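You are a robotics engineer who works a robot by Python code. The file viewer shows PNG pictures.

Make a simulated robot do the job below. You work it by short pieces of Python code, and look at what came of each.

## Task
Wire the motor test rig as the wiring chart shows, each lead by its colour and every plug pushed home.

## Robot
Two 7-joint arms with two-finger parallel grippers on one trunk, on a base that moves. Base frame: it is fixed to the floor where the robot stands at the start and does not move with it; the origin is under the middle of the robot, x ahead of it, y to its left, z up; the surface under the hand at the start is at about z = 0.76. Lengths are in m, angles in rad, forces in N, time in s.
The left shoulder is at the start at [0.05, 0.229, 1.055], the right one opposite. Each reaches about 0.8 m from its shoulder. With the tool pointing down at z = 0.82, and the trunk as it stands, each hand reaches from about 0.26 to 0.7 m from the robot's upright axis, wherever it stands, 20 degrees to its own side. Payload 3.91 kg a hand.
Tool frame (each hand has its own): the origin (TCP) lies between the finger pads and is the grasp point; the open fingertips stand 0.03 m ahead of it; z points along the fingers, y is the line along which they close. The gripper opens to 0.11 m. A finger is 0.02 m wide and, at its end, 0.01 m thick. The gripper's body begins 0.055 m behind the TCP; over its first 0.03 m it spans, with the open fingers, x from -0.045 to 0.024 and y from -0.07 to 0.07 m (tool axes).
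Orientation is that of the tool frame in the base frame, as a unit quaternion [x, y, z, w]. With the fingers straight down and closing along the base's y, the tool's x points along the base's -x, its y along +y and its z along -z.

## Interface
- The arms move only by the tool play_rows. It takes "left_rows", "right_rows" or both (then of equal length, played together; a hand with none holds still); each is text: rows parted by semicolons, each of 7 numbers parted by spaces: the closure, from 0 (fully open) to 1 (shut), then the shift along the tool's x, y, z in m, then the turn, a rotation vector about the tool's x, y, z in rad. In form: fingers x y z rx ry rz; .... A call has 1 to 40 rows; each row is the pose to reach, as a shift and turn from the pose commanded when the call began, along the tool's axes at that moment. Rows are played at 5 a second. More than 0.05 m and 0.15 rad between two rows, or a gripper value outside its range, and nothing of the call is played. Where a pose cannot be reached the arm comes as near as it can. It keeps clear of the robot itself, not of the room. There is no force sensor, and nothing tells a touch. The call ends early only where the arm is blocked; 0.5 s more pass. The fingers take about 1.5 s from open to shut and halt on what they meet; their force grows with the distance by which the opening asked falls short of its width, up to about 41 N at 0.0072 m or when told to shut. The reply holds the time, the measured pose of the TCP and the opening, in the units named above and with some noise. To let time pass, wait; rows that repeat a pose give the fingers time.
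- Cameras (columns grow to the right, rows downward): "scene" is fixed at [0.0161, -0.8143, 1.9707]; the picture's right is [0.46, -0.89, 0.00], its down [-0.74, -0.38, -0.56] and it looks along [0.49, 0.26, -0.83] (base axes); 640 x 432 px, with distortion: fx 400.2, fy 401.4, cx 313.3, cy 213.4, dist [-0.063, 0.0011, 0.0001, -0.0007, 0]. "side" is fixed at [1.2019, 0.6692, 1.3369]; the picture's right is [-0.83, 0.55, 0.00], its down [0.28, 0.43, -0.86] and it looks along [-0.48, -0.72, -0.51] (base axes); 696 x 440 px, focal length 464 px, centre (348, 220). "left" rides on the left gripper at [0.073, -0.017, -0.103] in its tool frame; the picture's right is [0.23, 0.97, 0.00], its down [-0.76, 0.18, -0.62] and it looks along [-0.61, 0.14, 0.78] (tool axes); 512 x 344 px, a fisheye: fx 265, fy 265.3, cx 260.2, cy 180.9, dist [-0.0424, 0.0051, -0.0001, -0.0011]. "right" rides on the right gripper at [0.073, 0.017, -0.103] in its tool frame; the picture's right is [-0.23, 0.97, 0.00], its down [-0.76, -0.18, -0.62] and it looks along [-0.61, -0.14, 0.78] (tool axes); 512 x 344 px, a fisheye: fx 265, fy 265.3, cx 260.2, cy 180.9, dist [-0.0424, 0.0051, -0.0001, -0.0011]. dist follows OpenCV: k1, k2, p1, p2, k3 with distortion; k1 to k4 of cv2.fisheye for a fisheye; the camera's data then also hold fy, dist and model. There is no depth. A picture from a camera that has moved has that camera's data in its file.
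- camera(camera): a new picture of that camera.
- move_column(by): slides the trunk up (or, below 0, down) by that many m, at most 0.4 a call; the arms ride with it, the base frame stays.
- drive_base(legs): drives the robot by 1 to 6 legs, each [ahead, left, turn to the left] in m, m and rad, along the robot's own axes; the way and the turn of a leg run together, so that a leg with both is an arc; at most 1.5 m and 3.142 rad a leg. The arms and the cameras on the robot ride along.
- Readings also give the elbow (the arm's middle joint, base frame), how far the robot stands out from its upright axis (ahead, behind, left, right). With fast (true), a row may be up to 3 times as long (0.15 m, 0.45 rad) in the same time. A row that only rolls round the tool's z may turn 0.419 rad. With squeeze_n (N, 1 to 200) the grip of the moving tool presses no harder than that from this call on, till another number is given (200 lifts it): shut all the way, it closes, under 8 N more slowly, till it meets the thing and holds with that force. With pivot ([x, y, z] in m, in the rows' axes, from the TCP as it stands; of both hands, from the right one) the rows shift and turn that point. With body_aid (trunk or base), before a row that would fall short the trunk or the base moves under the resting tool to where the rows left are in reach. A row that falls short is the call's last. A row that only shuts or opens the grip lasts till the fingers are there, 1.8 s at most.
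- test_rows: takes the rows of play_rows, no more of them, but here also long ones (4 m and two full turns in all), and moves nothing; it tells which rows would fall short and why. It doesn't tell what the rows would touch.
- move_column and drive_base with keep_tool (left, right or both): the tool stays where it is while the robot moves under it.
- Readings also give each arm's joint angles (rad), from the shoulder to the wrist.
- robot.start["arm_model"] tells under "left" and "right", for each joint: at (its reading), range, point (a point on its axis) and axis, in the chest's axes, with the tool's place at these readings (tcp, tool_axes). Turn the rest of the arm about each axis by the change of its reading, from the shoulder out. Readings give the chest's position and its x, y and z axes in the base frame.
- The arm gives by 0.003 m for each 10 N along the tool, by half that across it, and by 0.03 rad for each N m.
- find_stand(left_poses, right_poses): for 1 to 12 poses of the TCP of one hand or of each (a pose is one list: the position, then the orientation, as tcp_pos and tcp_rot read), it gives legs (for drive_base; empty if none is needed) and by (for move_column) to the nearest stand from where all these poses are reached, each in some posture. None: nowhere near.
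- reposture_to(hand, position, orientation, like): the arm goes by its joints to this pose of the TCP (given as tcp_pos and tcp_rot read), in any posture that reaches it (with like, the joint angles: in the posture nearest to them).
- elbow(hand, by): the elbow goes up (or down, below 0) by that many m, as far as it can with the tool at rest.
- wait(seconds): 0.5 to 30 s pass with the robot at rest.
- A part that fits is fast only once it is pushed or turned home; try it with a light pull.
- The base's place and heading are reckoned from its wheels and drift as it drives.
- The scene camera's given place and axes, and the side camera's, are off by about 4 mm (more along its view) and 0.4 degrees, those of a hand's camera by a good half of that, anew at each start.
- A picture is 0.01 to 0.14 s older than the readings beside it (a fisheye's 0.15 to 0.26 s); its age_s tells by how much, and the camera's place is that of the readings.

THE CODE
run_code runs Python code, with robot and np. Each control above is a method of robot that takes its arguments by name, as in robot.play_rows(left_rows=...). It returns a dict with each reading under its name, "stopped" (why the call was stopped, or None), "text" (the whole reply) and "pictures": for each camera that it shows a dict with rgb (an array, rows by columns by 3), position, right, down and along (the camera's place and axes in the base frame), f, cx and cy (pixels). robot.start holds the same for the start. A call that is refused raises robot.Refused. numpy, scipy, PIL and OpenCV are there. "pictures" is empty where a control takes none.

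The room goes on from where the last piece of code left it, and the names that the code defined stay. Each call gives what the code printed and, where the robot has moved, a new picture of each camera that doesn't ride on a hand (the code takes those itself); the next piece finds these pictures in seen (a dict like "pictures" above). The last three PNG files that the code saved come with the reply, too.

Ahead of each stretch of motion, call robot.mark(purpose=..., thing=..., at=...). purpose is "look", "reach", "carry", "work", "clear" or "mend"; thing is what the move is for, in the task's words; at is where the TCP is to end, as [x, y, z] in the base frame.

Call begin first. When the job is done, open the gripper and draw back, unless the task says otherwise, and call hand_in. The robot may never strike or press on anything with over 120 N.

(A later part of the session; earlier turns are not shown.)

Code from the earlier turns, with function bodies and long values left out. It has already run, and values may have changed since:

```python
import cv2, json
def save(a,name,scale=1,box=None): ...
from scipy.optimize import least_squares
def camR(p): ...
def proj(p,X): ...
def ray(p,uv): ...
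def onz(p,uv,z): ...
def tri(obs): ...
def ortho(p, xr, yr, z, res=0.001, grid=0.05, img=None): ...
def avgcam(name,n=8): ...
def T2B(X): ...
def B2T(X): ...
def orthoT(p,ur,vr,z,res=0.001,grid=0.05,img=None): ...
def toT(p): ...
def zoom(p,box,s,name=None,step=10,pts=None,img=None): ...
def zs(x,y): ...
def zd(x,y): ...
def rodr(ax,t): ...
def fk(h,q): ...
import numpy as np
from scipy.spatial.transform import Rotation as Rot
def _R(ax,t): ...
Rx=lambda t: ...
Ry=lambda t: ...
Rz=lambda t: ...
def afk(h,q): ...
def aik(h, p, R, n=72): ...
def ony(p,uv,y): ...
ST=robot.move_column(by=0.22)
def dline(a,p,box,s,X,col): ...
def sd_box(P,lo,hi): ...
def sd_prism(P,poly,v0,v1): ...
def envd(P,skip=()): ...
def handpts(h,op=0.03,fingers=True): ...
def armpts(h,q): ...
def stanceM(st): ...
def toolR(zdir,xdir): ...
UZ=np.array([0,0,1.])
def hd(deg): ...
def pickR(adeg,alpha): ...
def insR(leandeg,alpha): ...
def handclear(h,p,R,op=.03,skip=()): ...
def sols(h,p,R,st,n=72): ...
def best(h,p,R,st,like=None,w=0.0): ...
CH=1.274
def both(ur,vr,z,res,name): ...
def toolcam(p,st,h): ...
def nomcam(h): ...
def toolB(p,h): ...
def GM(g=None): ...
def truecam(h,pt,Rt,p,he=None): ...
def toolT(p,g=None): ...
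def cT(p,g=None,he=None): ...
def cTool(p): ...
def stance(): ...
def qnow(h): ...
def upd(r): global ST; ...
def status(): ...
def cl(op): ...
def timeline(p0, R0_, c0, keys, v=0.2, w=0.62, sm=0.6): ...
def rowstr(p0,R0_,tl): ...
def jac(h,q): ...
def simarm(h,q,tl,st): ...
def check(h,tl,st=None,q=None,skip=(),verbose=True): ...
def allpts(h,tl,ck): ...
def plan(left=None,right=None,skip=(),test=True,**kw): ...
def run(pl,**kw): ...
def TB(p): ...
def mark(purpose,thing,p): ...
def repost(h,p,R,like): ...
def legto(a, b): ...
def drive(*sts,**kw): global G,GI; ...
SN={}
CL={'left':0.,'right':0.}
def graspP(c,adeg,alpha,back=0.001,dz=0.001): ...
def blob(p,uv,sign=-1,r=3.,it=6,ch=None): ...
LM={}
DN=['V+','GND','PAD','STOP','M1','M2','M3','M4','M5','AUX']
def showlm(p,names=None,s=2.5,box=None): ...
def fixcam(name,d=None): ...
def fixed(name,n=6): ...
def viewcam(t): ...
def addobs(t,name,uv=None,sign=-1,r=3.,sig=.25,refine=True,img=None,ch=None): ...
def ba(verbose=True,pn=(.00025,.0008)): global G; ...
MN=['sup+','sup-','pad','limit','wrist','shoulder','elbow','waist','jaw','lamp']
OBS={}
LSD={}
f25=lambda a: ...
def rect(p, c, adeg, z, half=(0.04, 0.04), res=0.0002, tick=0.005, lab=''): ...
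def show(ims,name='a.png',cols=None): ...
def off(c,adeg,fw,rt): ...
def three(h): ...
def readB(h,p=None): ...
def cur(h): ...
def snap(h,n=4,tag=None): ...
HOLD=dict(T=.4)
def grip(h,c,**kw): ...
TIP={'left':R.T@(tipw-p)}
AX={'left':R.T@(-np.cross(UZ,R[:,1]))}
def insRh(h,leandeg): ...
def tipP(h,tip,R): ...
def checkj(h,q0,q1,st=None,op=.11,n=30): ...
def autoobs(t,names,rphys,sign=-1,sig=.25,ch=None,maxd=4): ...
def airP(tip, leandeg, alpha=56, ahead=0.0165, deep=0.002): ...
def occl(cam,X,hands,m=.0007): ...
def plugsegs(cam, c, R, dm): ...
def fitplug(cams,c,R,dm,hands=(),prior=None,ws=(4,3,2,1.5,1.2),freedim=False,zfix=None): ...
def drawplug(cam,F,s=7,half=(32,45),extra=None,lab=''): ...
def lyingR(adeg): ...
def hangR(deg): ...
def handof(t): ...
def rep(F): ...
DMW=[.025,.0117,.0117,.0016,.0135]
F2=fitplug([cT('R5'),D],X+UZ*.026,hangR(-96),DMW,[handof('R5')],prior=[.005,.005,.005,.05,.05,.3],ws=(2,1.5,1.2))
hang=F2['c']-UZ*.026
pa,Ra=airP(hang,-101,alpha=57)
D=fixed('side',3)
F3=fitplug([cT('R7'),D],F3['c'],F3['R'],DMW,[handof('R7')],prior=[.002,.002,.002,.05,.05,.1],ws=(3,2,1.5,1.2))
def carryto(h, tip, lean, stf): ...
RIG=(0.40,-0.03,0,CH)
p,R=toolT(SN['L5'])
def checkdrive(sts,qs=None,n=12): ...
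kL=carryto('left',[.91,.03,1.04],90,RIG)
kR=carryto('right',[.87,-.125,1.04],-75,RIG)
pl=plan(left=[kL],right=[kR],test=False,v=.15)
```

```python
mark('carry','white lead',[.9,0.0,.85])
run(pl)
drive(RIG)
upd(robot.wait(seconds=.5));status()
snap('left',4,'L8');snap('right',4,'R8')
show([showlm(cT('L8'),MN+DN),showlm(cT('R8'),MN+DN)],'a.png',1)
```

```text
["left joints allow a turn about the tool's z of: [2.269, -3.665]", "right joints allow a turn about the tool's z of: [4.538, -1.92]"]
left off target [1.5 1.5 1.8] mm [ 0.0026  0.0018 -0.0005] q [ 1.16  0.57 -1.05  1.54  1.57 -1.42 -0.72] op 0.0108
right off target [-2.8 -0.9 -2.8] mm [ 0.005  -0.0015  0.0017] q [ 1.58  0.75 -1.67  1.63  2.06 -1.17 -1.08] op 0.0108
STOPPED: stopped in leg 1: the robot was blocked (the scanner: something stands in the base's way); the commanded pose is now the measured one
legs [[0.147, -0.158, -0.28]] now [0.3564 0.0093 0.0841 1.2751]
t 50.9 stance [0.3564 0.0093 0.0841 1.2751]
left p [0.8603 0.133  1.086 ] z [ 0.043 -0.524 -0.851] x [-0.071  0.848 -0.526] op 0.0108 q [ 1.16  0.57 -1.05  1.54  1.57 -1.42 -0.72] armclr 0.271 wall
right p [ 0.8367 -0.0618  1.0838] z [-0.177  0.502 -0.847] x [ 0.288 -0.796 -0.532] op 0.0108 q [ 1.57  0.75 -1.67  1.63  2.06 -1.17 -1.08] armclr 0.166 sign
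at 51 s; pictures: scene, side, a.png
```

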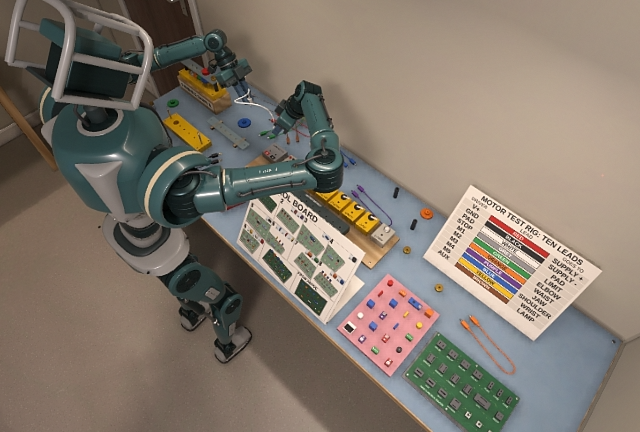

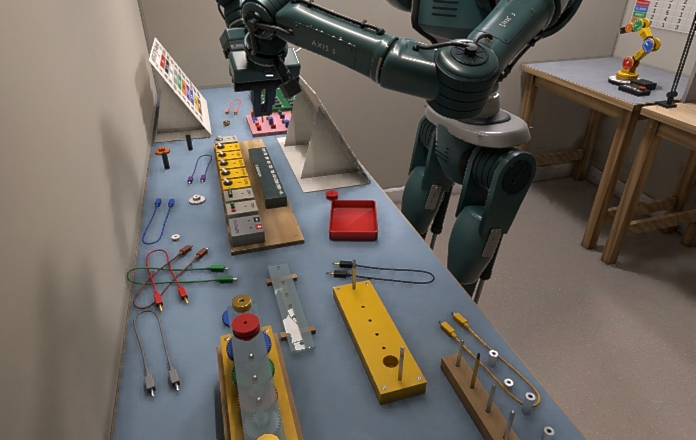

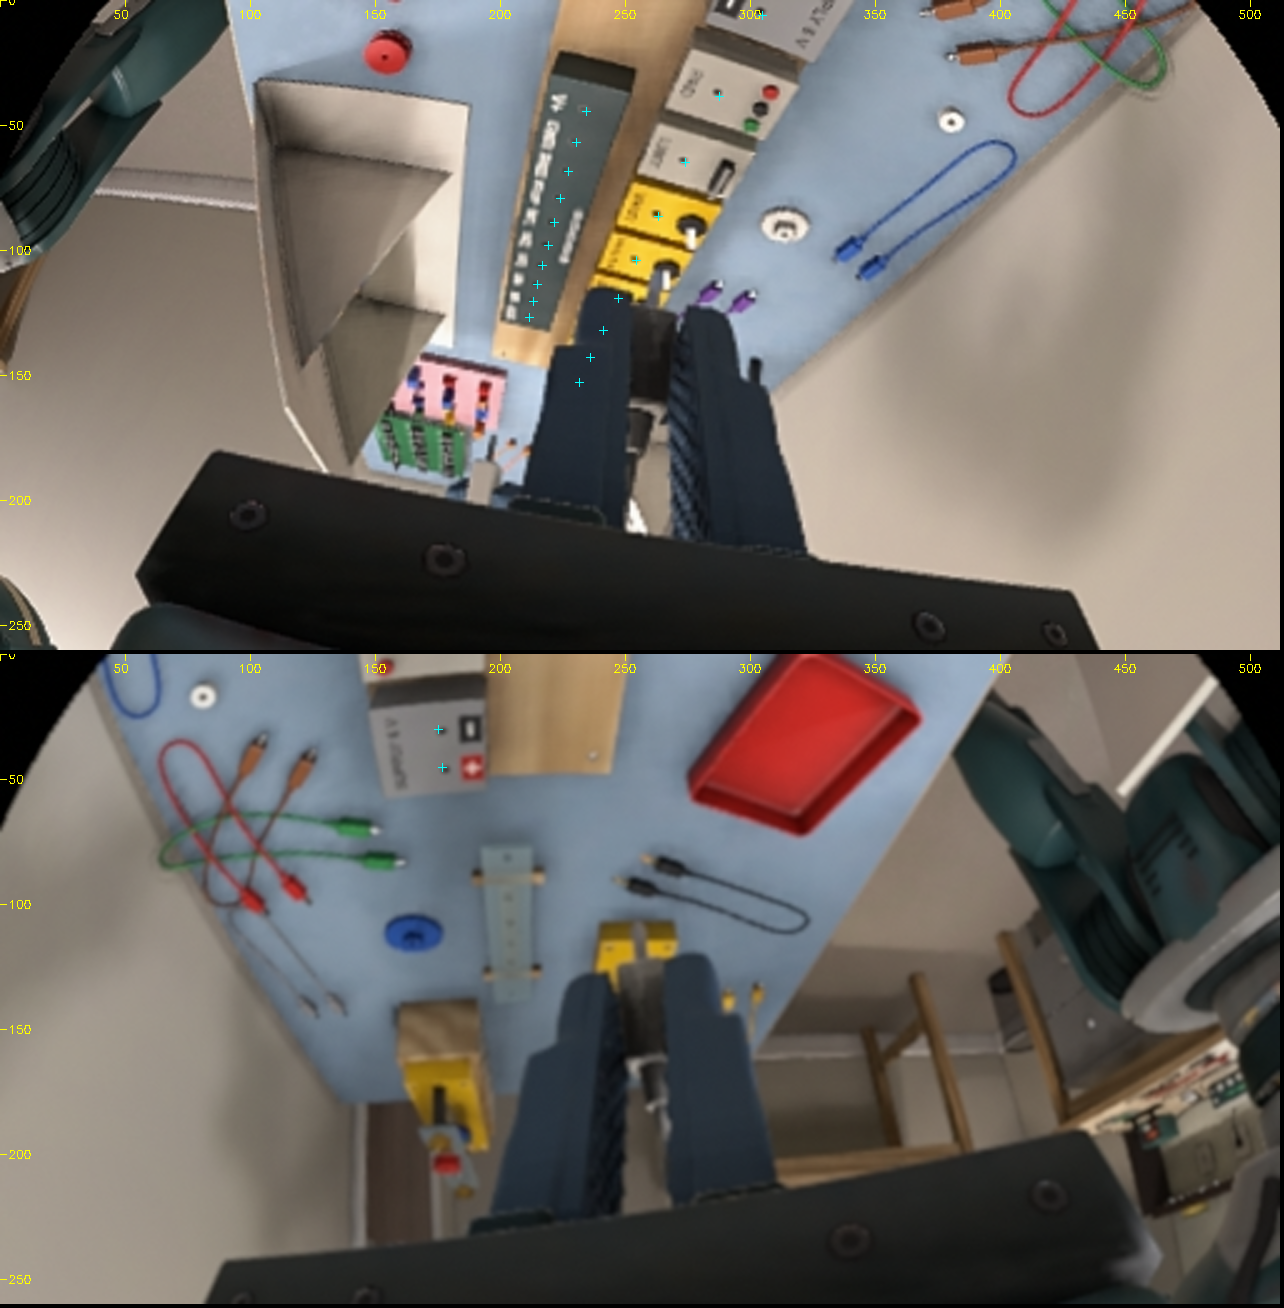

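```python
autoobs('L8',['pad','limit','wrist','shoulder'],.002);autoobs('L8',DN[:4],.002,sig=.4);autoobs('R8',['sup+','sup-'],.002)
ba(False,pn=(.0006,.001))
for lL,lR in((110,-70),(120,-65),(115,-60)):
    RL_=insRh('left',lL);RR_=insRh('right',lR)
    pl=plan(left=[dict(p=tipP('left',LM['pad']+UZ*.02,RL_),R=RL_),dict(p=tipP('left',LM['pad']-UZ*.014,RL_))],right=[dict(p=tipP('right',LM['PAD']+UZ*.06,RR_),R=RR_),dict(p=tipP('right',LM['PAD']-UZ*.014,RR_))],test=False,skip=('knobs',))
print(LM['pad'],LM['PAD'])
show([ortho(cT('L8'),(.79,.97),(-.37,.09),.801,.0004,0)])
```

```text
skip L8 V+ [234.1  43.9] [241.4947  49.2836] 3.6666666666666714
left [-2.77 -0.11 -1.03 -3.82  6.26 -2.07] +- [0.47 0.25 0.73 1.34 1.21 1.46]
right [-1.61  0.52  1.16  1.35  2.76 -2.05] +- [0.57 0.48 0.73 2.12 1.95 1.62]
G [ 0.0008 -0.0055  0.2845] +- [0.0007 0.0031 0.0033] FG [0.0093 0.0009 0.0289]
left rows 11 err 0.0001 arm 0.138 mods row 9 hand 0.018 mods row 10 margin 0.49 j2 qend [ 0.88  0.08 -1.22  0.85  1.26 -0.87 -0.75]
right rows 11 err 0.0000 arm 0.026 sign row 9 hand 0.021 driver row 9 margin 0.81 j5 qend [ 1.1   0.68 -1.74  1.2   2.04 -0.93 -1.61]
arms apart 0.123 row 10; tips 0.140..0.171 end 0.140
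left rows 11 err 0.0001 arm 0.140 mods row 9 hand 0.018 mods row 10 margin 0.52 j2 qend [ 0.86  0.12 -1.25  0.97  1.1  -0.81 -0.43]
right rows 11 err 0.0000 arm 0.029 sign row 9 hand 0.021 driver row 9 margin 0.81 j5 qend [ 1.11  0.64 -1.73  1.15  2.05 -0.99 -1.7 ]
arms apart 0.109 row 8; tips 0.139..0.171 end 0.139
left rows 11 err 0.0001 arm 0.139 mods row 9 hand 0.018 mods row 10 margin 0.51 j2 qend [ 0.87  0.11 -1.24  0.91  1.19 -0.84 -0.59]
right rows 11 err 0.0003 arm 0.031 sign row 9 hand 0.021 driver row 9 margin 0.81 j5 qend [ 1.11  0.61 -1.73  1.09  2.05 -1.05 -1.78]
arms apart 0.109 row 10; tips 0.139..0.171 end 0.139
[ 0.91   -0.0069  0.8017] [ 0.834  -0.117   0.8017]
at 51 s; pictures: a.png
```

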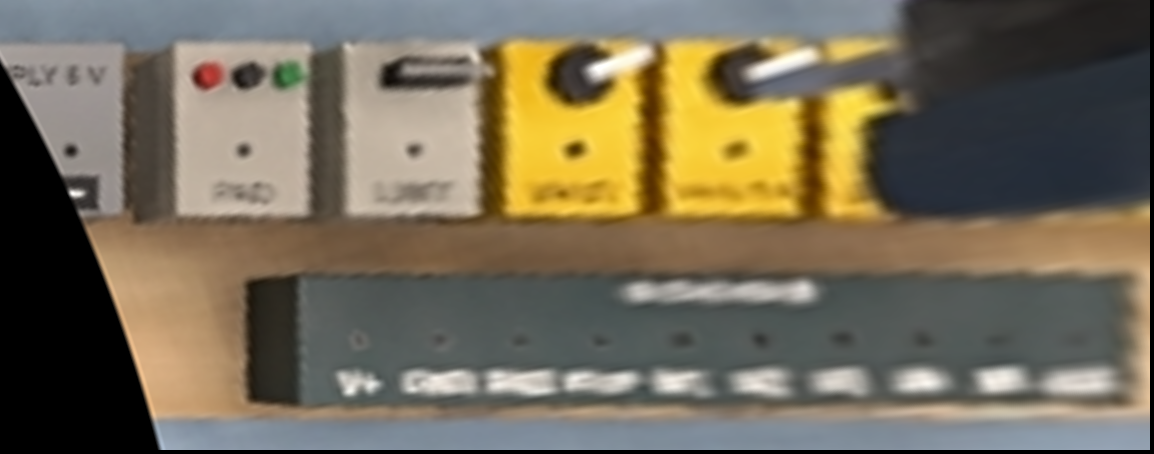

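```python
mark('carry','white lead',tipP('left',LM['pad'],insRh('left',110)))
r=upd(robot.elbow(hand='right',by=0.08));print(qnow('right'))
RL_=insRh('left',110);RR_=insRh('right',-70)
pl=plan(left=[dict(p=tipP('left',LM['pad']+UZ*.035,RL_),R=RL_,v=.16),HOLD],right=[dict(p=tipP('right',LM['PAD']+UZ*.07,RR_),R=RR_,v=.14),HOLD],test=False,skip=('knobs',))
assert pl['right']['ck']['arm']>.04
run(pl)
snap('left',4,'L9');snap('right',4,'R9')
show([showlm(cT('L9'),MN+DN),showlm(cT('R9'),MN+DN)],'a.png',1)
```

```text
[ 1.923  0.653 -2.176  1.627  2.433 -0.941 -1.292]
left rows 13 err 0.0002 arm 0.187 mods row 10 hand 0.067 mods row 10 margin 0.56 j2 qend [ 0.93  0.16 -1.22  1.04  1.23 -0.96 -0.61]
right rows 13 err 0.0001 arm 0.107 sign row 8 hand 0.060 sign row 9 margin 0.34 j3 qend [ 1.56  0.7  -2.21  1.43  2.39 -0.81 -1.61]
arms apart 0.122 row 10; tips 0.145..0.171 end 0.145
["left joints allow a turn about the tool's z of: [2.443, -4.014]", "right joints allow a turn about the tool's z of: [4.887, -1.571]"]
left off target [-0.7 -2.   0.8] mm [ 0.0035 -0.0039 -0.0038] q [ 0.94  0.15 -1.23  1.03  1.23 -0.95 -0.61] op 0.0108
right off target [-0.5  0.8  0.3] mm [ 0.0043 -0.0032 -0.0026] q [ 1.5   0.74 -2.1   1.44  2.28 -0.85 -1.56] op 0.0108
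at 55 s; pictures: scene, side, a.png
```

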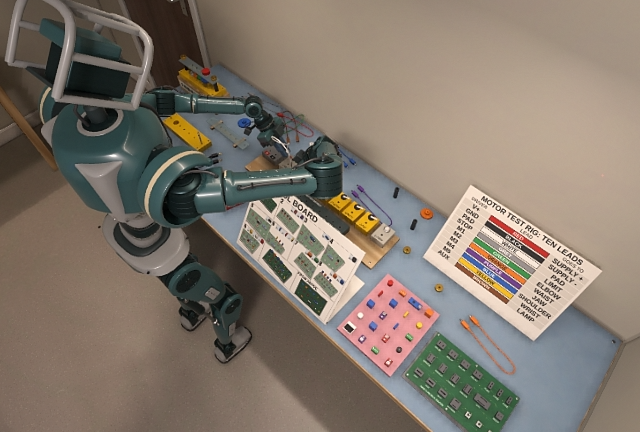

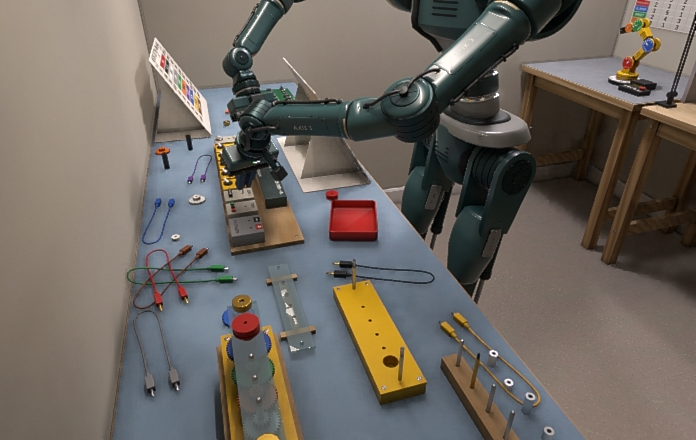

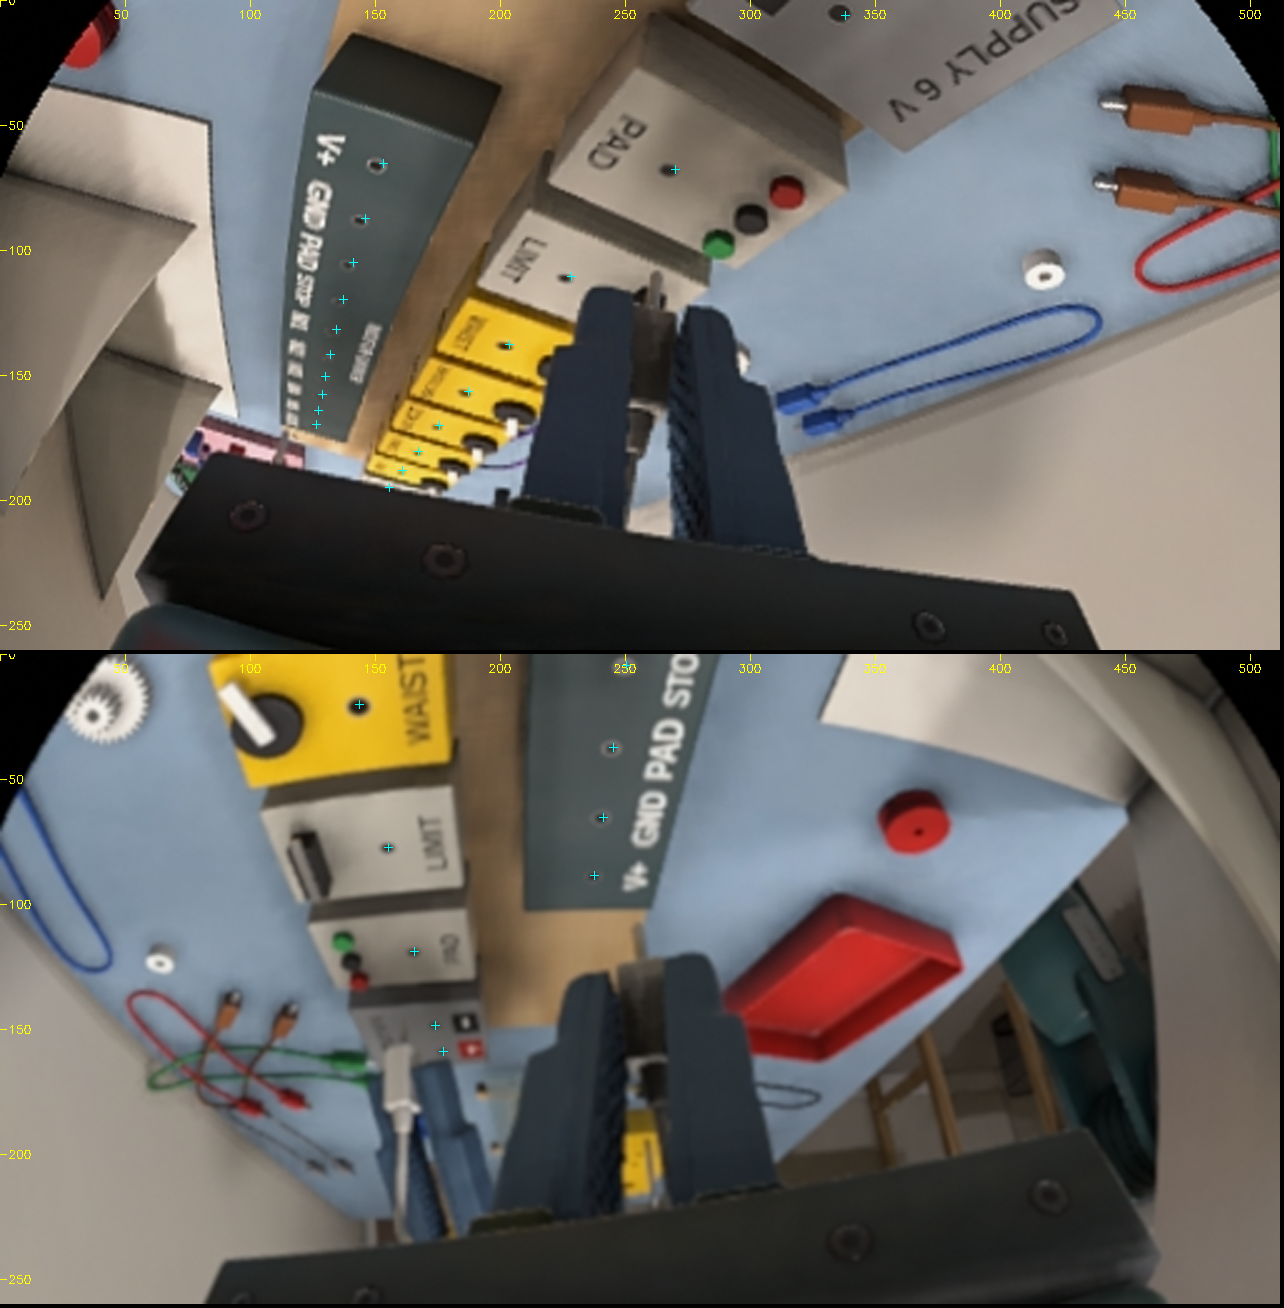

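```python
c=cT('L9')
for n in ['pad','limit','wrist','shoulder']+DN[:4]: addobs('L9',n,proj(c,LM[n])+[-2,.3],r=4.2 if n in('pad','V+','wrist') else 3.4)
autoobs('R9',['wrist','limit','pad','sup-','V+','GND','PAD'],.002)
ba(pn=(.0008,.0015))
ims=[]
for t,ns in(('L9',['pad','limit','V+','GND','wrist']),('R9',['pad','limit','PAD','GND','wrist'])):
    for n in ns:
        u=proj(cT(t),LM[n]);x,y=u.round().astype(int);ims.append(zoom(SN[t],(x-11,y-9,x+11,y+9),12,None,0,[u]))
show(ims,'a.png',5)
for n in('pad','PAD','wrist','sup-'):print(n,LM[n],LSD[n])
```

```text
L0 6 rms 0.13 {} [ 0.  -0.  -0.1 -0.1  0.1 -0. ]
L1 11 rms 0.18 {} [ 0.2  0.4  0.2 -0.5 -0.7 -0.4]
L2 7 rms 0.12 {} [-0.  -0.1  0.2 -0.1 -0.2 -0.6]
L3 5 rms 0.22 {} [-0.  -0.6  0.1 -0.6  0.5  0.5]
L6 7 rms 0.19 {} [-0.   0.2  0.1  0.3  0.1 -0.3]
L8 7 rms 0.19 {} [-0.2 -0.2  0.1  0.2 -0.2 -0.1]
L9 8 rms 0.41 {'STOP': [-1.0, -0.6]} [ 1.2  0.5 -0.8 -0.3  0.2  0.5]
R1b 18 rms 0.11 {} [-0.3  0.1 -0.2  0.3  0.6 -0.4]
R3 6 rms 0.07 {} [ 0.1  0.  -0.2  0.  -0.2 -0.1]
R8 2 rms 0.03 {} [-0.2  0.1  0.  -0.1 -0.2 -0. ]
R9 7 rms 0.06 {} [-0.8 -0.4  0.4 -0.3 -0.1 -0.2]
scene 21 rms 0.33 {'PAD': [0.6, -1.0]} 
side 19 rms 0.37 {'ys0': [-0.6, 1.2]} 
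left [-2.82  0.03 -0.62 -3.8   5.64 -1.89] +- [0.43 0.26 0.69 1.38 1.34 1.53]
right [-1.47  0.54  1.23  0.79  3.43 -1.48] +- [0.53 0.45 0.72 1.94 1.89 1.68]
G [ 0.0014 -0.0053  0.2839] +- [0.0005 0.0019 0.0021] FG [0.0094 0.0009 0.0291]
pad [ 0.91   -0.0072  0.8022] [0.0001 0.0006 0.0006]
PAD [ 0.8341 -0.1172  0.8023] [0.0002 0.0004 0.0007]
wrist [ 0.91   -0.1392  0.8022] [0.0001 0.0004 0.0007]
sup- [0.9098 0.0617 0.8022] [0.0004 0.0007 0.0007]
at 55 s; pictures: a.png
```

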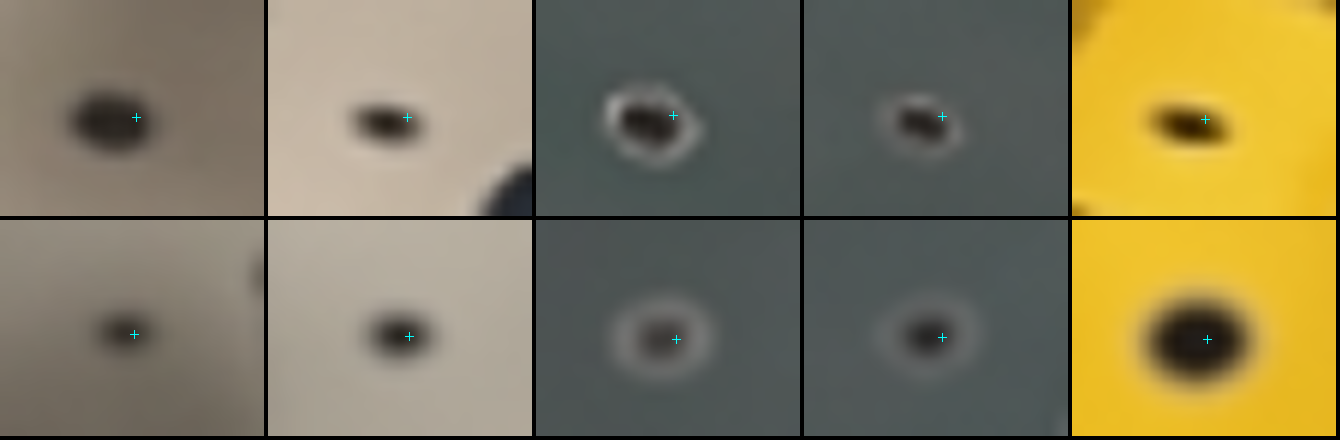

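```python
open('lib6.py','w').write('''
RS={n:(.0028 if n in MN[4:]+DN[4:] else .002) for n in MN+DN}
DONE=set();LASTD={'left':np.zeros(6),'right':np.zeros(6)}
def toolF(t,d=None):
    p=SN[t];pt,Rt=toolT(p);d=p.get('dp',np.zeros(6)) if d is None else d
    return pt+d[:3],Rot.from_rotvec(d[3:]).as_matrix()@Rt
def cF(t,d=None): return truecam(SN[t]['h'],*toolF(t,d),SN[t])
def handsnow(): return [(*cur(h),ST[h+'_opening']) for h in('left','right')]
def fixpose(t,names=None,excl=(),sp=(.0015,.002),d0=None,quiet=False,store=True):
    p=SN[t];d=LASTD[p['h']].copy() if d0 is None else np.array(d0,float);hands=p.get('hands') or handsnow();p['hands']=hands
    names=[n for n in(names or MN+DN) if n not in DONE and n not in excl]
    for it in range(3):
        c=cF(t,d);ob={}
        for n in names:
            X=LM[n];u=proj(c,X)
            if not(10<u[0]<502 and 8<u[1]<250) or np.hypot(u[0]-260,u[1]-181)>262: continue
            rr=RS.get(n,.003);ring=X+np.array([[0,0,0],[1,0,0],[-1,0,0],[0,1,0],[0,-1,0]])*(rr+.002)
            if occl(c,ring,hands).any(): continue
            e=np.linalg.norm(proj(c,X+np.array([[rr,0,0],[0,rr,0]]))-u,axis=1);dist=np.linalg.norm(X-c['position'])
            if e.min()<.8: continue
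            b,pk=blob(c,u,-1,e.max()+(2.2 if it==0 else 1.4))
            if b is None or pk<9 or np.linalg.norm(b-u)>(4.5,2.5,1.5)[it]: continue
            ob[n]=(b,.15+.15*(pk<25)+.1*(e.min()<1.3))
        if not ob: break
        X=np.array([LM[n] for n in ob]);U=np.array([ob[n][0] for n in ob]);sg=np.array([ob[n][1] for n in ob])[:,None]
        def f(x):
            r=(proj(cF(t,x),X)-U)/sg;r=r/(1+(np.linalg.norm(r,axis=1,keepdims=True)/(4,2.5,2)[it])**2)**.3
            return np.r_[r.ravel(),x[:3]/sp[0],x[3:]/sp[1]]
        d=least_squares(f,d,x_scale=.001).x
    p['dp']=d;p['ob']=ob
    if ob: LASTD[p['h']]=d.copy()
    e={n:proj(cF(t),LM[n])-ob[n][0] for n in ob}
    if store:
        for n in ob:
            if np.linalg.norm(e[n])<.8: OBS[t,n]=(ob[n][0],ob[n][1]+.1)
    if not quiet: print(t,'fix',(d*1e3).round(1),{n:round(float(np.linalg.norm(v)),2) for n,v in e.items()})
    return d
def plugF(t,dm):
    h=SN[t]['h'];p,R=toolF(t);ax=R@AX[h];ax/=np.linalg.norm(ax);x=R[:,1]-ax*(ax@R[:,1]);x/=np.linalg.norm(x);tip=p+R@TIP[h]
    return dict(c=tip-ax*(dm[0]/2+dm[4]),R=np.stack([x,np.cross(ax,x),ax],1),dm=np.array(dm),tip=tip,ax=ax)
def tipview(t,F,sock,s=14,half=(20,22),model=True):
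    c=cF(t) if isinstance(t,str) else t;u=(proj(c,F['tip'])*2+proj(c,LM[sock]))/3;x,y=u.round().astype(int);x=int(np.clip(x,half[0],512-half[0]));y=int(np.clip(y,half[1],344-half[1]))
    box=(x-half[0],y-half[1],x+half[0],y+half[1]);a=c['rgb'][box[1]:box[3],box[0]:box[2]].astype(float)
    lo,hi=np.percentile(a,1),np.percentile(a,99);img=np.clip((c['rgb'].astype(float)-lo*.7)/(hi-lo*.7)*235,0,255).astype(np.uint8)
    a=zoom(c,box,s,None,5,proj(c,LM[sock]),img=img)
    if model:
      for A,B,kind in plugsegs(c,F['c'],F['R'],F['dm']):
        uv=(proj(c,F['c']+np.array([A,B])@F['R'].T)-box[:2]+.5)*s-.5
        cv2.line(a,tuple(np.round(uv[0]*16).astype(int)),tuple(np.round(uv[1]*16).astype(int)),(255,0,255),1,cv2.LINE_AA,4)
    return a
def shift(h,t,tip,R=None):
    # TCP target (reading frame) that brings the pin tip, as seen in view t, to 'tip'
    p,Rc=cur(h);pf,Rf=toolF(t);Rn=Rc if R is None else R@Rf.T@Rc
    return p+(np.asarray(tip)-(Rf if R is None else R)@TIP[h])-pf,Rn
''')
exec(open('lib6.py').read())
fixpose('L9',d0=[.0012,.0005,-.0008,0,0,0]);fixpose('R9')
pt,Rt=shift('left','L9',LM['pad']+UZ*.004,RL_)
pl=plan(left=[dict(p=pt,R=Rt,v=.05),HOLD],test=False,skip=('knobs',));run(pl)
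snap('left',6,'L10');snap('right',6,'R10');fixpose('L10',excl=['pad']);fixpose('R10',excl=['pad'])
F=plugF('L10',DMW);print('tip-socket',(F['tip']-LM['pad'])*1e3,F['ax'])
show([tipview('L10',F,'pad'),tipview('R10',F,'pad')])
```

```text
L9 fix [ 1.3  0.3 -1.  -0.2 -0.2 -0.5] {'pad': 0.01, 'limit': 0.02, 'wrist': 0.03, 'shoulder': 0.03, 'V+': 0.07, 'GND': 0.04, 'PAD': 0.16}
R9 fix [-0.8 -0.5  0.6 -0.2  0.1  0.5] {'pad': 0.05, 'limit': 0.02, 'wrist': 0.03, 'V+': 0.03, 'GND': 0.05, 'PAD': 0.02}
left rows 9 err 0.0001 arm 0.157 mods row 5 hand 0.038 mods row 6 margin 0.53 j2 qend [ 0.9   0.12 -1.23  0.95  1.24 -0.9  -0.67]
arms apart 0.118 row 2; tips 0.143..0.154 end 0.154
["left joints allow a turn about the tool's z of: [2.269, -3.84]"]
left off target [ 0.7  1.4 -0.2] mm [-0.0025  0.0025  0.0047] q [ 0.9   0.13 -1.23  0.95  1.24 -0.9  -0.68] op 0.0108
L10 fix [-1.2  0.2 -1.5 -0.7  0.1 -0.3] {'sup-': 0.02, 'wrist': 0.07, 'V+': 0.15, 'GND': 0.35, 'PAD': 0.2}
R10 fix [-0.8 -0.5  0.6 -0.3  0.1  0.3] {'limit': 0.02, 'wrist': 0.03, 'V+': 0.04, 'GND': 0.07, 'PAD': 0.03}
tip-socket [-1.8093  1.1804  3.3234] [-0.0027 -0.003  -1.    ]
at 57 s; pictures: scene, side, a.png
```

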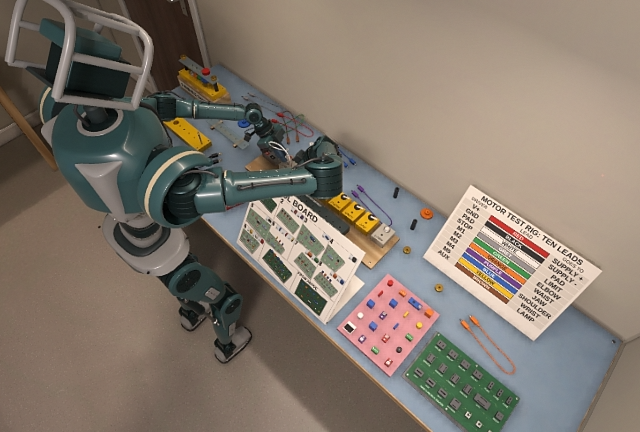

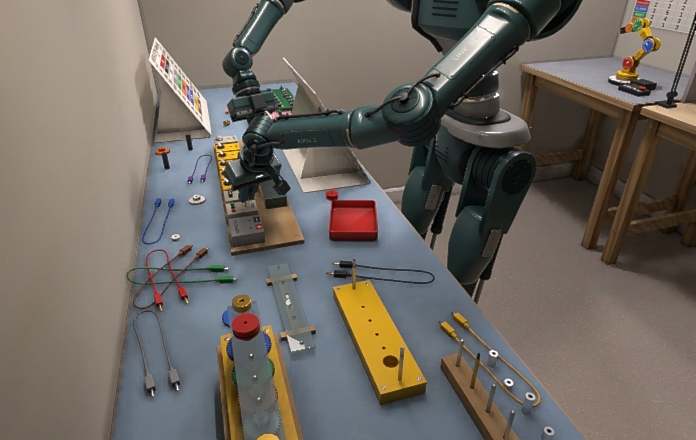

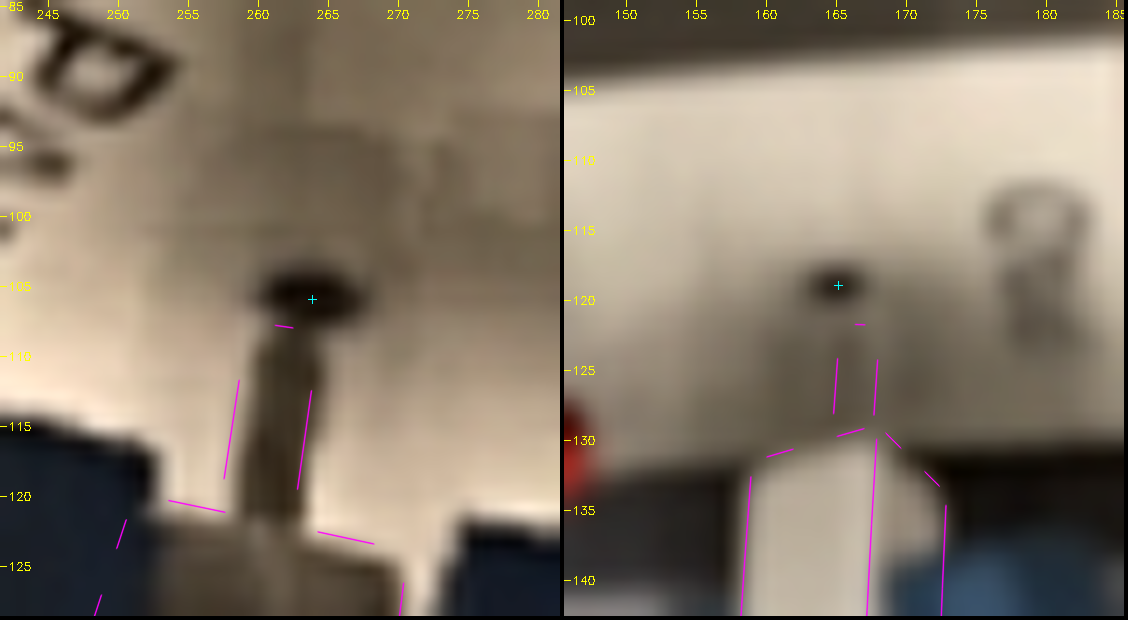

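```python
DMW=[.025,.0117,.0117,.0015,.014];TIP['left'][1]=-.0002
def rel(h,ds,c=None,hold=1,**kw):
    # ds: list of shifts (table frame) from the commanded pose, one a row
    p,R=cur(h);c=CL[h] if c is None else c;ds=list(ds)+[ds[-1]]*hold
    r=upd(robot.play_rows(**{h+'_rows':rowstr(p,R,[(p+np.array(d),R,c) for d in ds])},**kw));CL[h]=c
    print(h,'moved',((cur(h)[0]-p)*1e3).round(1),'asked',(np.array(ds[-1])*1e3).round(1),'op',r[h+'_opening'],'t',r['clock']);return r
def ramp(d,n): return [np.array(d)*s for s in (1-np.cos(np.pi*np.arange(1,n+1)/n))/2]
F=plugF('L10',DMW);d=LM['pad']+UZ*.0015-F['tip']
mark('work','white lead',cur('left')[0]-UZ*.017)
rel('left',ramp(d,2),hold=2)
snap('left',6,'L11');snap('right',6,'R11');fixpose('L11',excl=['pad']);fixpose('R11',excl=['pad'])
F=plugF('L11',DMW);print('tip-socket',(F['tip']-LM['pad'])*1e3,F['ax'])
show([tipview('L11',F,'pad'),tipview('R11',F,'pad')])
```

```text
left moved [-0.2 -1.5 -2.2] asked [ 1.5 -1.3 -1.8] op 0.0108 t 57.7
L11 fix [ 0.2  0.6 -0.4 -0.6 -0.1 -0.7] {'sup-': 0.02, 'wrist': 0.07, 'V+': 0.15, 'GND': 0.22, 'PAD': 0.57}
R11 fix [-0.8 -0.6  0.6 -0.2  0.1  0.3] {'limit': 0.02, 'wrist': 0.03, 'V+': 0.03, 'GND': 0.05, 'PAD': 0.01}
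tip-socket [-0.3442  0.1518  2.2385] [-0.0026 -0.0034 -1.    ]
at 58 s; pictures: scene, side, a.png
```

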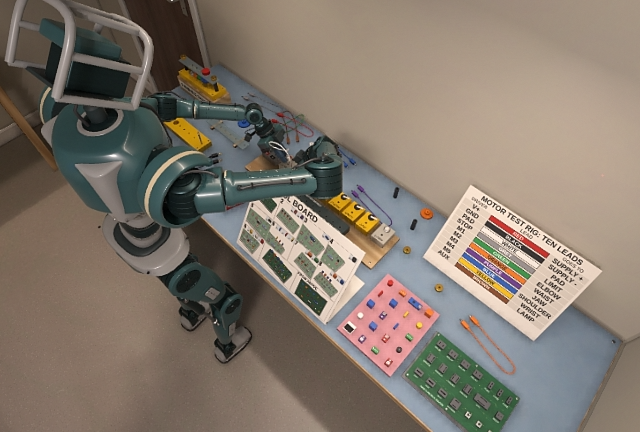

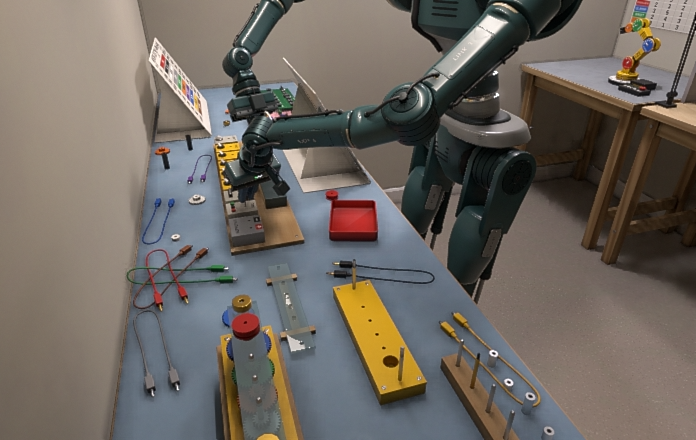

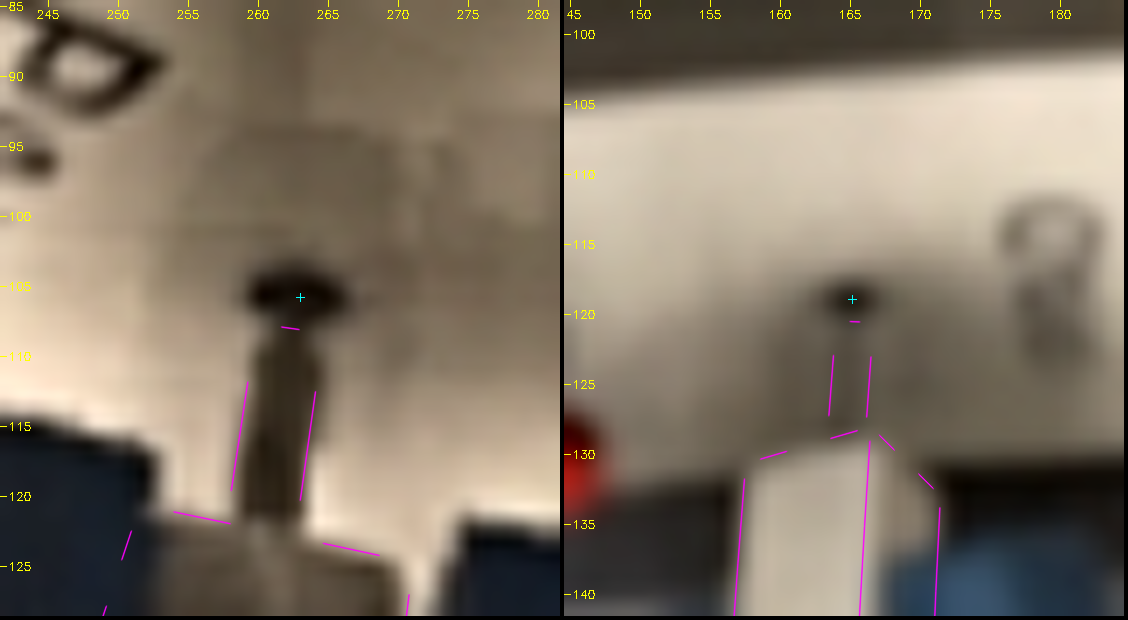

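```python
rel('left',ramp([.0002,-.0001,-.007],3),hold=2)
def look2(h,sock,dm,excl=(),tag=[100],s=14,extra=()):
    o='right' if h=='left' else 'left';tag[0]+=1;a,b='%s%d'%(h[0].upper(),tag[0]),'%s%d'%(o[0].upper(),tag[0])
    snap(h,5,a);snap(o,5,b);hn=handsnow();SN[a]['hands']=SN[b]['hands']=hn
    fixpose(a,excl=[sock,*excl]);fixpose(b,excl=[sock,*excl])
    F=plugF(a,dm);print('tip-socket mm',((F['tip']-LM[sock])*1e3).round(2),'ax',F['ax'].round(3))
    show([tipview(a,F,sock,s),tipview(b,F,sock,s),*extra]);return a,b,F
a,b,F=look2('left','pad',DMW)
```

```text
left moved [ 1.1 -0.3 -5.9] asked [ 0.2 -0.1 -7. ] op 0.0108 t 58.8
L101 fix [-0.5  0.7 -0.4 -0.7 -0.2 -0.4] {'sup+': 0.04, 'sup-': 0.04, 'wrist': 0.15, 'V+': 0.07, 'GND': 0.44, 'PAD': 0.42}
R101 fix [-0.7 -0.5  0.7 -0.   0.8 -0.1] {'limit': 0.07, 'wrist': 0.04, 'V+': 0.03, 'GND': 0.11, 'PAD': 0.14}
tip-socket mm [-0.15 -0.05 -3.69] ax [-0.007 -0.003 -1.   ]
at 59 s; pictures: scene, side, a.png
```

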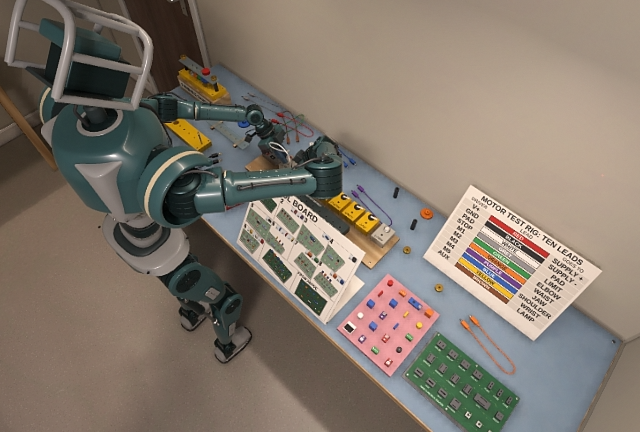

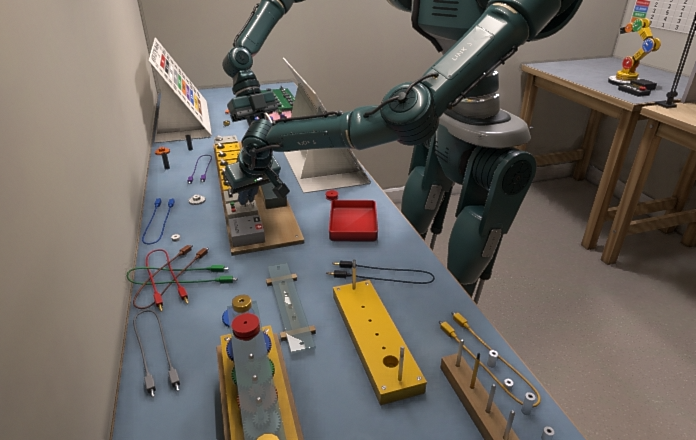

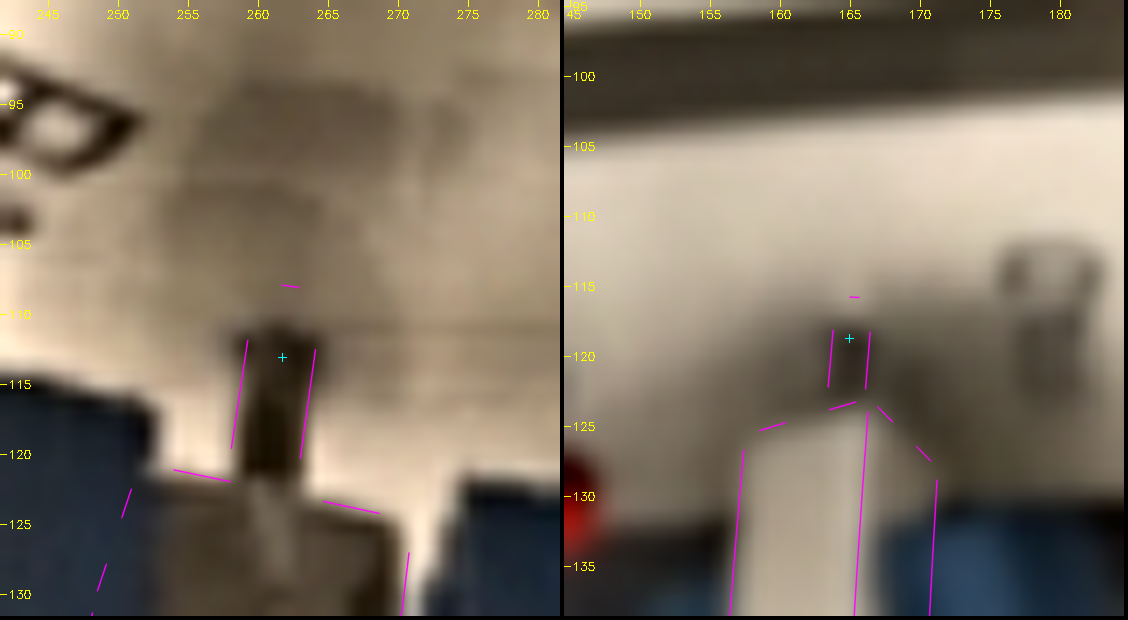

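```python
rel('left',ramp([0,0,-.014],5),hold=2)
a,b,F=look2('left','pad',DMW)
```

```text
left moved [-0.5 -0.2 -9.8] asked [  0.   0. -14.] op 0.0108 t 60.3
L102 fix [-0.2  1.  -0.9 -0.8  0.6  0.6] {'sup+': 0.03, 'sup-': 0.05, 'wrist': 0.06, 'V+': 0.03, 'GND': 0.32}
R102 fix [ 0.7  0.7  0.2  0.6  0.8 -1.3] {'limit': 0.05, 'wrist': 0.04, 'V+': 0.09, 'GND': 0.02, 'PAD': 0.09}
tip-socket mm [ -0.2   -0.2  -13.93] ax [-0.005 -0.006 -1.   ]
at 60 s; pictures: scene, side, a.png
```

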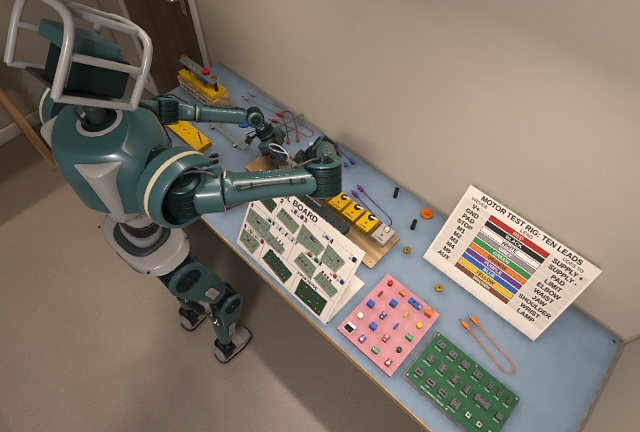

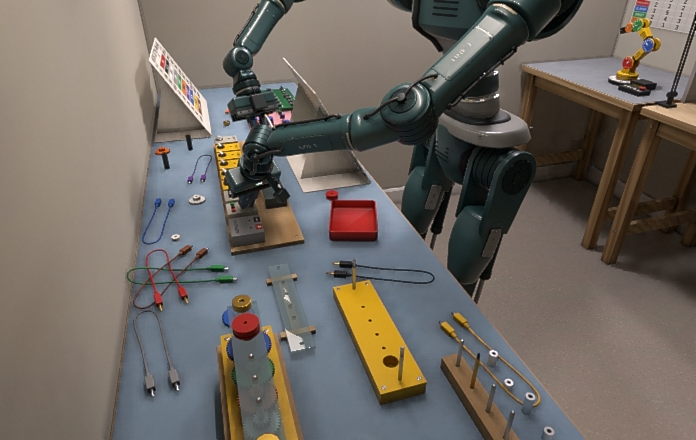

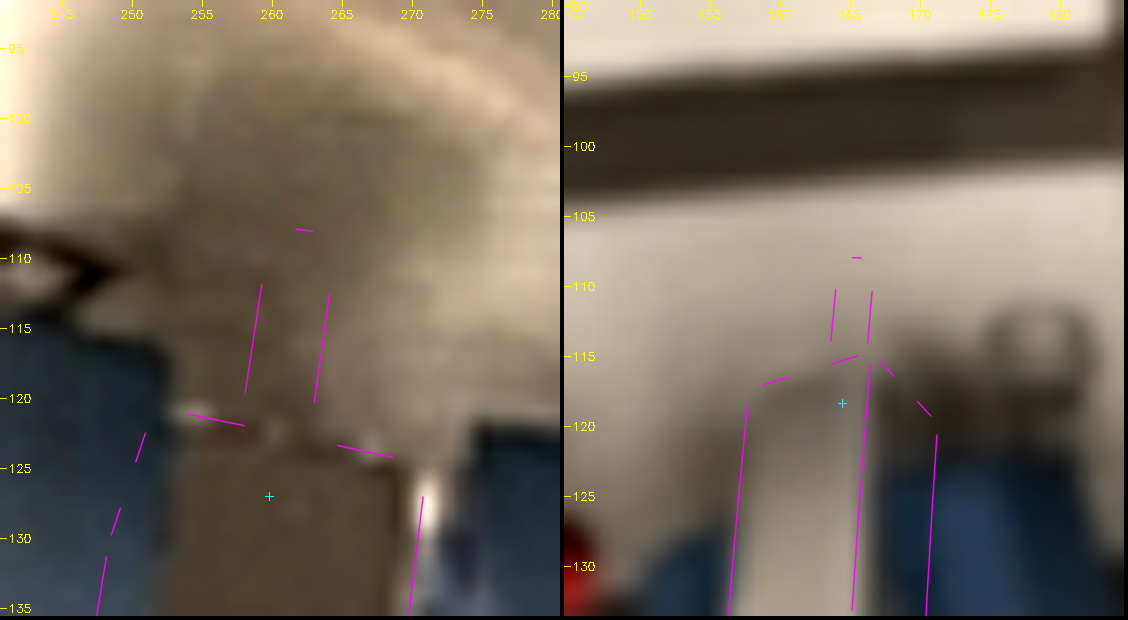

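```python
rel('left',ramp([0,0,.0065],3),hold=2)
a,b,F=look2('left','pad',DMW)
```

```text
left moved [-0.2 -0.2  0.1] asked [0.  0.  6.5] op 0.0108 t 61.4
L103 fix [-0.   1.  -1.  -0.6  0.5  0.8] {'sup+': 0.05, 'sup-': 0.06, 'wrist': 0.08, 'V+': 0.01, 'GND': 0.06}
R103 fix [ 0.7  0.6 -0.9  0.1 -0.  -0.7] {'limit': 0.01, 'wrist': 0.03, 'V+': 0.05, 'GND': 0.03, 'PAD': 0.11}
tip-socket mm [ -0.17  -0.19 -13.96] ax [-0.005 -0.003 -1.   ]
at 61 s; pictures: scene, side, a.png
```

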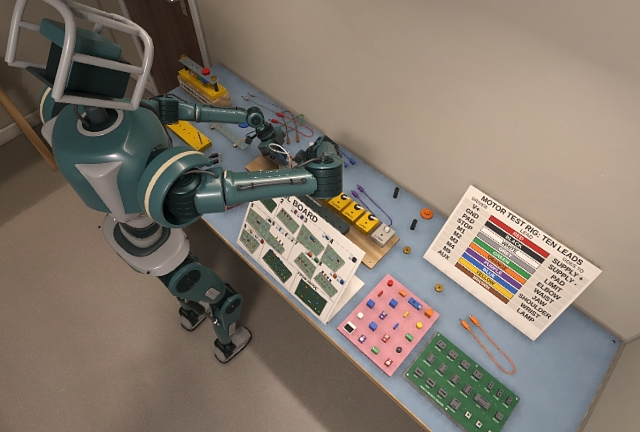

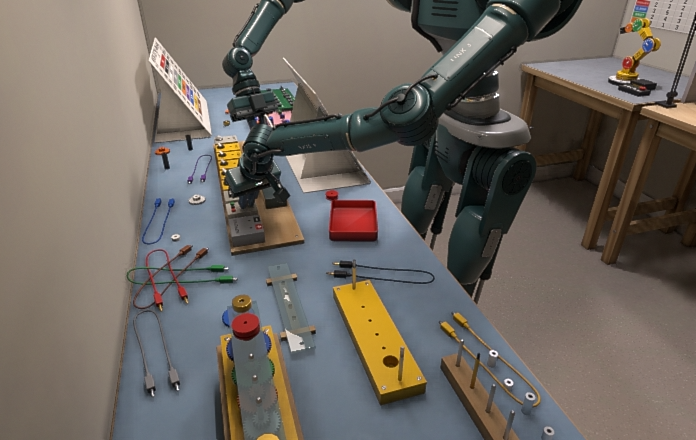

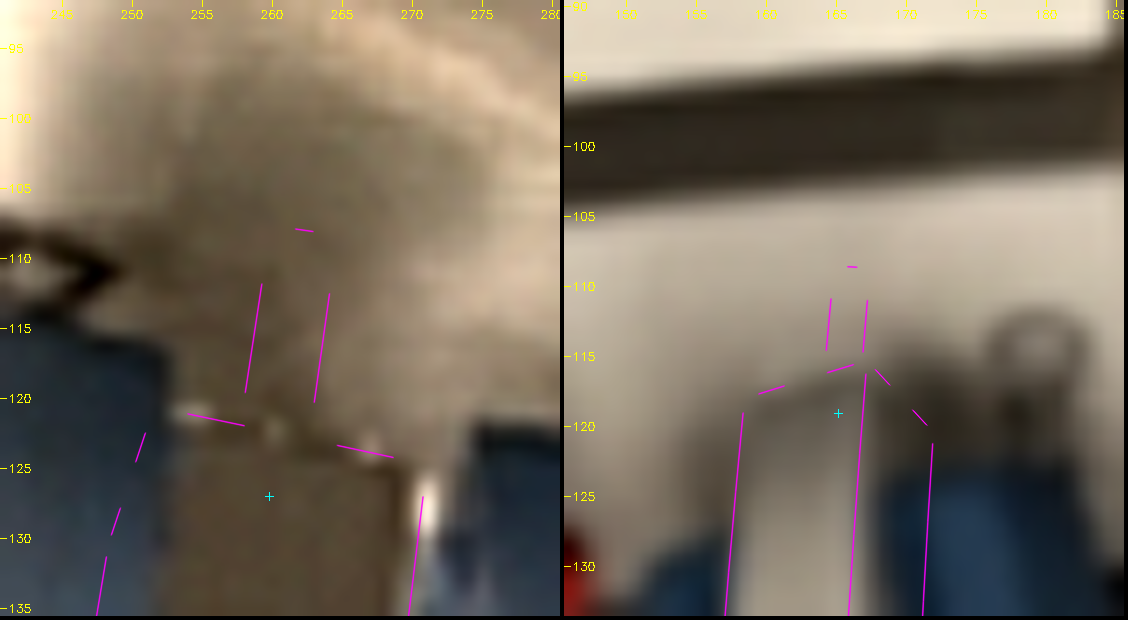

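```python
DONE.add('pad')
def releasekeys(h,op=.021,back=.02,up=.04):
    p,R=cur(h);d=-R[:,2].copy();d[2]=0;d/=np.linalg.norm(d)
    return [dict(p=p-UZ*.0005,c=cl(op),T=.5),dict(T=.3),dict(p=p+d*back+UZ*up,v=.08)]
p,R=cur('left');mark('clear','white lead',p+UZ*.04)
pt,Rt=shift('right',b,LM['PAD']+UZ*.006,RR_)
pl=plan(left=releasekeys('left'),right=[dict(p=pt+UZ*.02,R=Rt,v=.06),dict(p=pt,v=.04),HOLD],test=False,skip=('knobs',))
assert pl['right']['ck']['arm']>.035
run(pl)
mark('work','white lead',pt-UZ*.02)
a,b,F=look2('right','PAD',DMW);status()
```

```text
left rows 12 err 0.0002 arm 0.139 mods row 2 hand 0.019 mods row 3 margin 0.49 j2 qend [ 0.9   0.21 -1.21  1.1   1.23 -0.95 -0.61]
right rows 12 err 0.0002 arm 0.064 sign row 8 hand 0.042 driver row 9 margin 0.46 j3 qend [ 1.34  0.67 -2.08  1.28  2.31 -0.81 -1.67]
arms apart 0.119 row 3; tips 0.145..0.165 end 0.154
["left joints allow a turn about the tool's z of: [2.443, -4.189]", "right joints allow a turn about the tool's z of: [4.887, -1.396]"]
left off target [2.4 0.  0.8] mm [ 0.001   0.0011 -0.0005] q [ 0.9   0.21 -1.2   1.09  1.23 -0.96 -0.62] op 0.0207
right off target [ 0.8  0.8 -1.8] mm [-0.0018  0.0051 -0.0018] q [ 1.34  0.66 -2.08  1.27  2.31 -0.81 -1.67] op 0.0108
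R104 fix [ 0.1  0.3  0.2 -0.4  0.5 -1. ] {'limit': 0.04, 'wrist': 0.07, 'STOP': 0.06, 'M1': 0.09}
L104 fix [-1.3  1.3 -0.8 -0.6  0.1  0.9] {'sup+': 0.08, 'sup-': 0.08, 'shoulder': 0.09, 'V+': 0.04, 'GND': 0.22}
tip-socket mm [-0.03  0.43  5.32] ax [-0.006 -0.002 -1.   ]
t 63.9 stance [0.3595 0.0053 0.0849 1.274 ]
left p [0.8992 0.0289 0.8755] z [ 0.177 -0.497 -0.85 ] x [-0.295  0.797 -0.527] op 0.0207 q [ 0.9   0.21 -1.2   1.09  1.23 -0.96 -0.62] armclr 0.181 mods
right p [ 0.8401 -0.1332  0.8552] z [-0.185  0.497 -0.848] x [ 0.286 -0.798 -0.53 ] op 0.0108 q [ 1.34  0.66 -2.08  1.27  2.31 -0.81 -1.67] armclr 0.064 sign
at 64 s; pictures: scene, side, a.png
```

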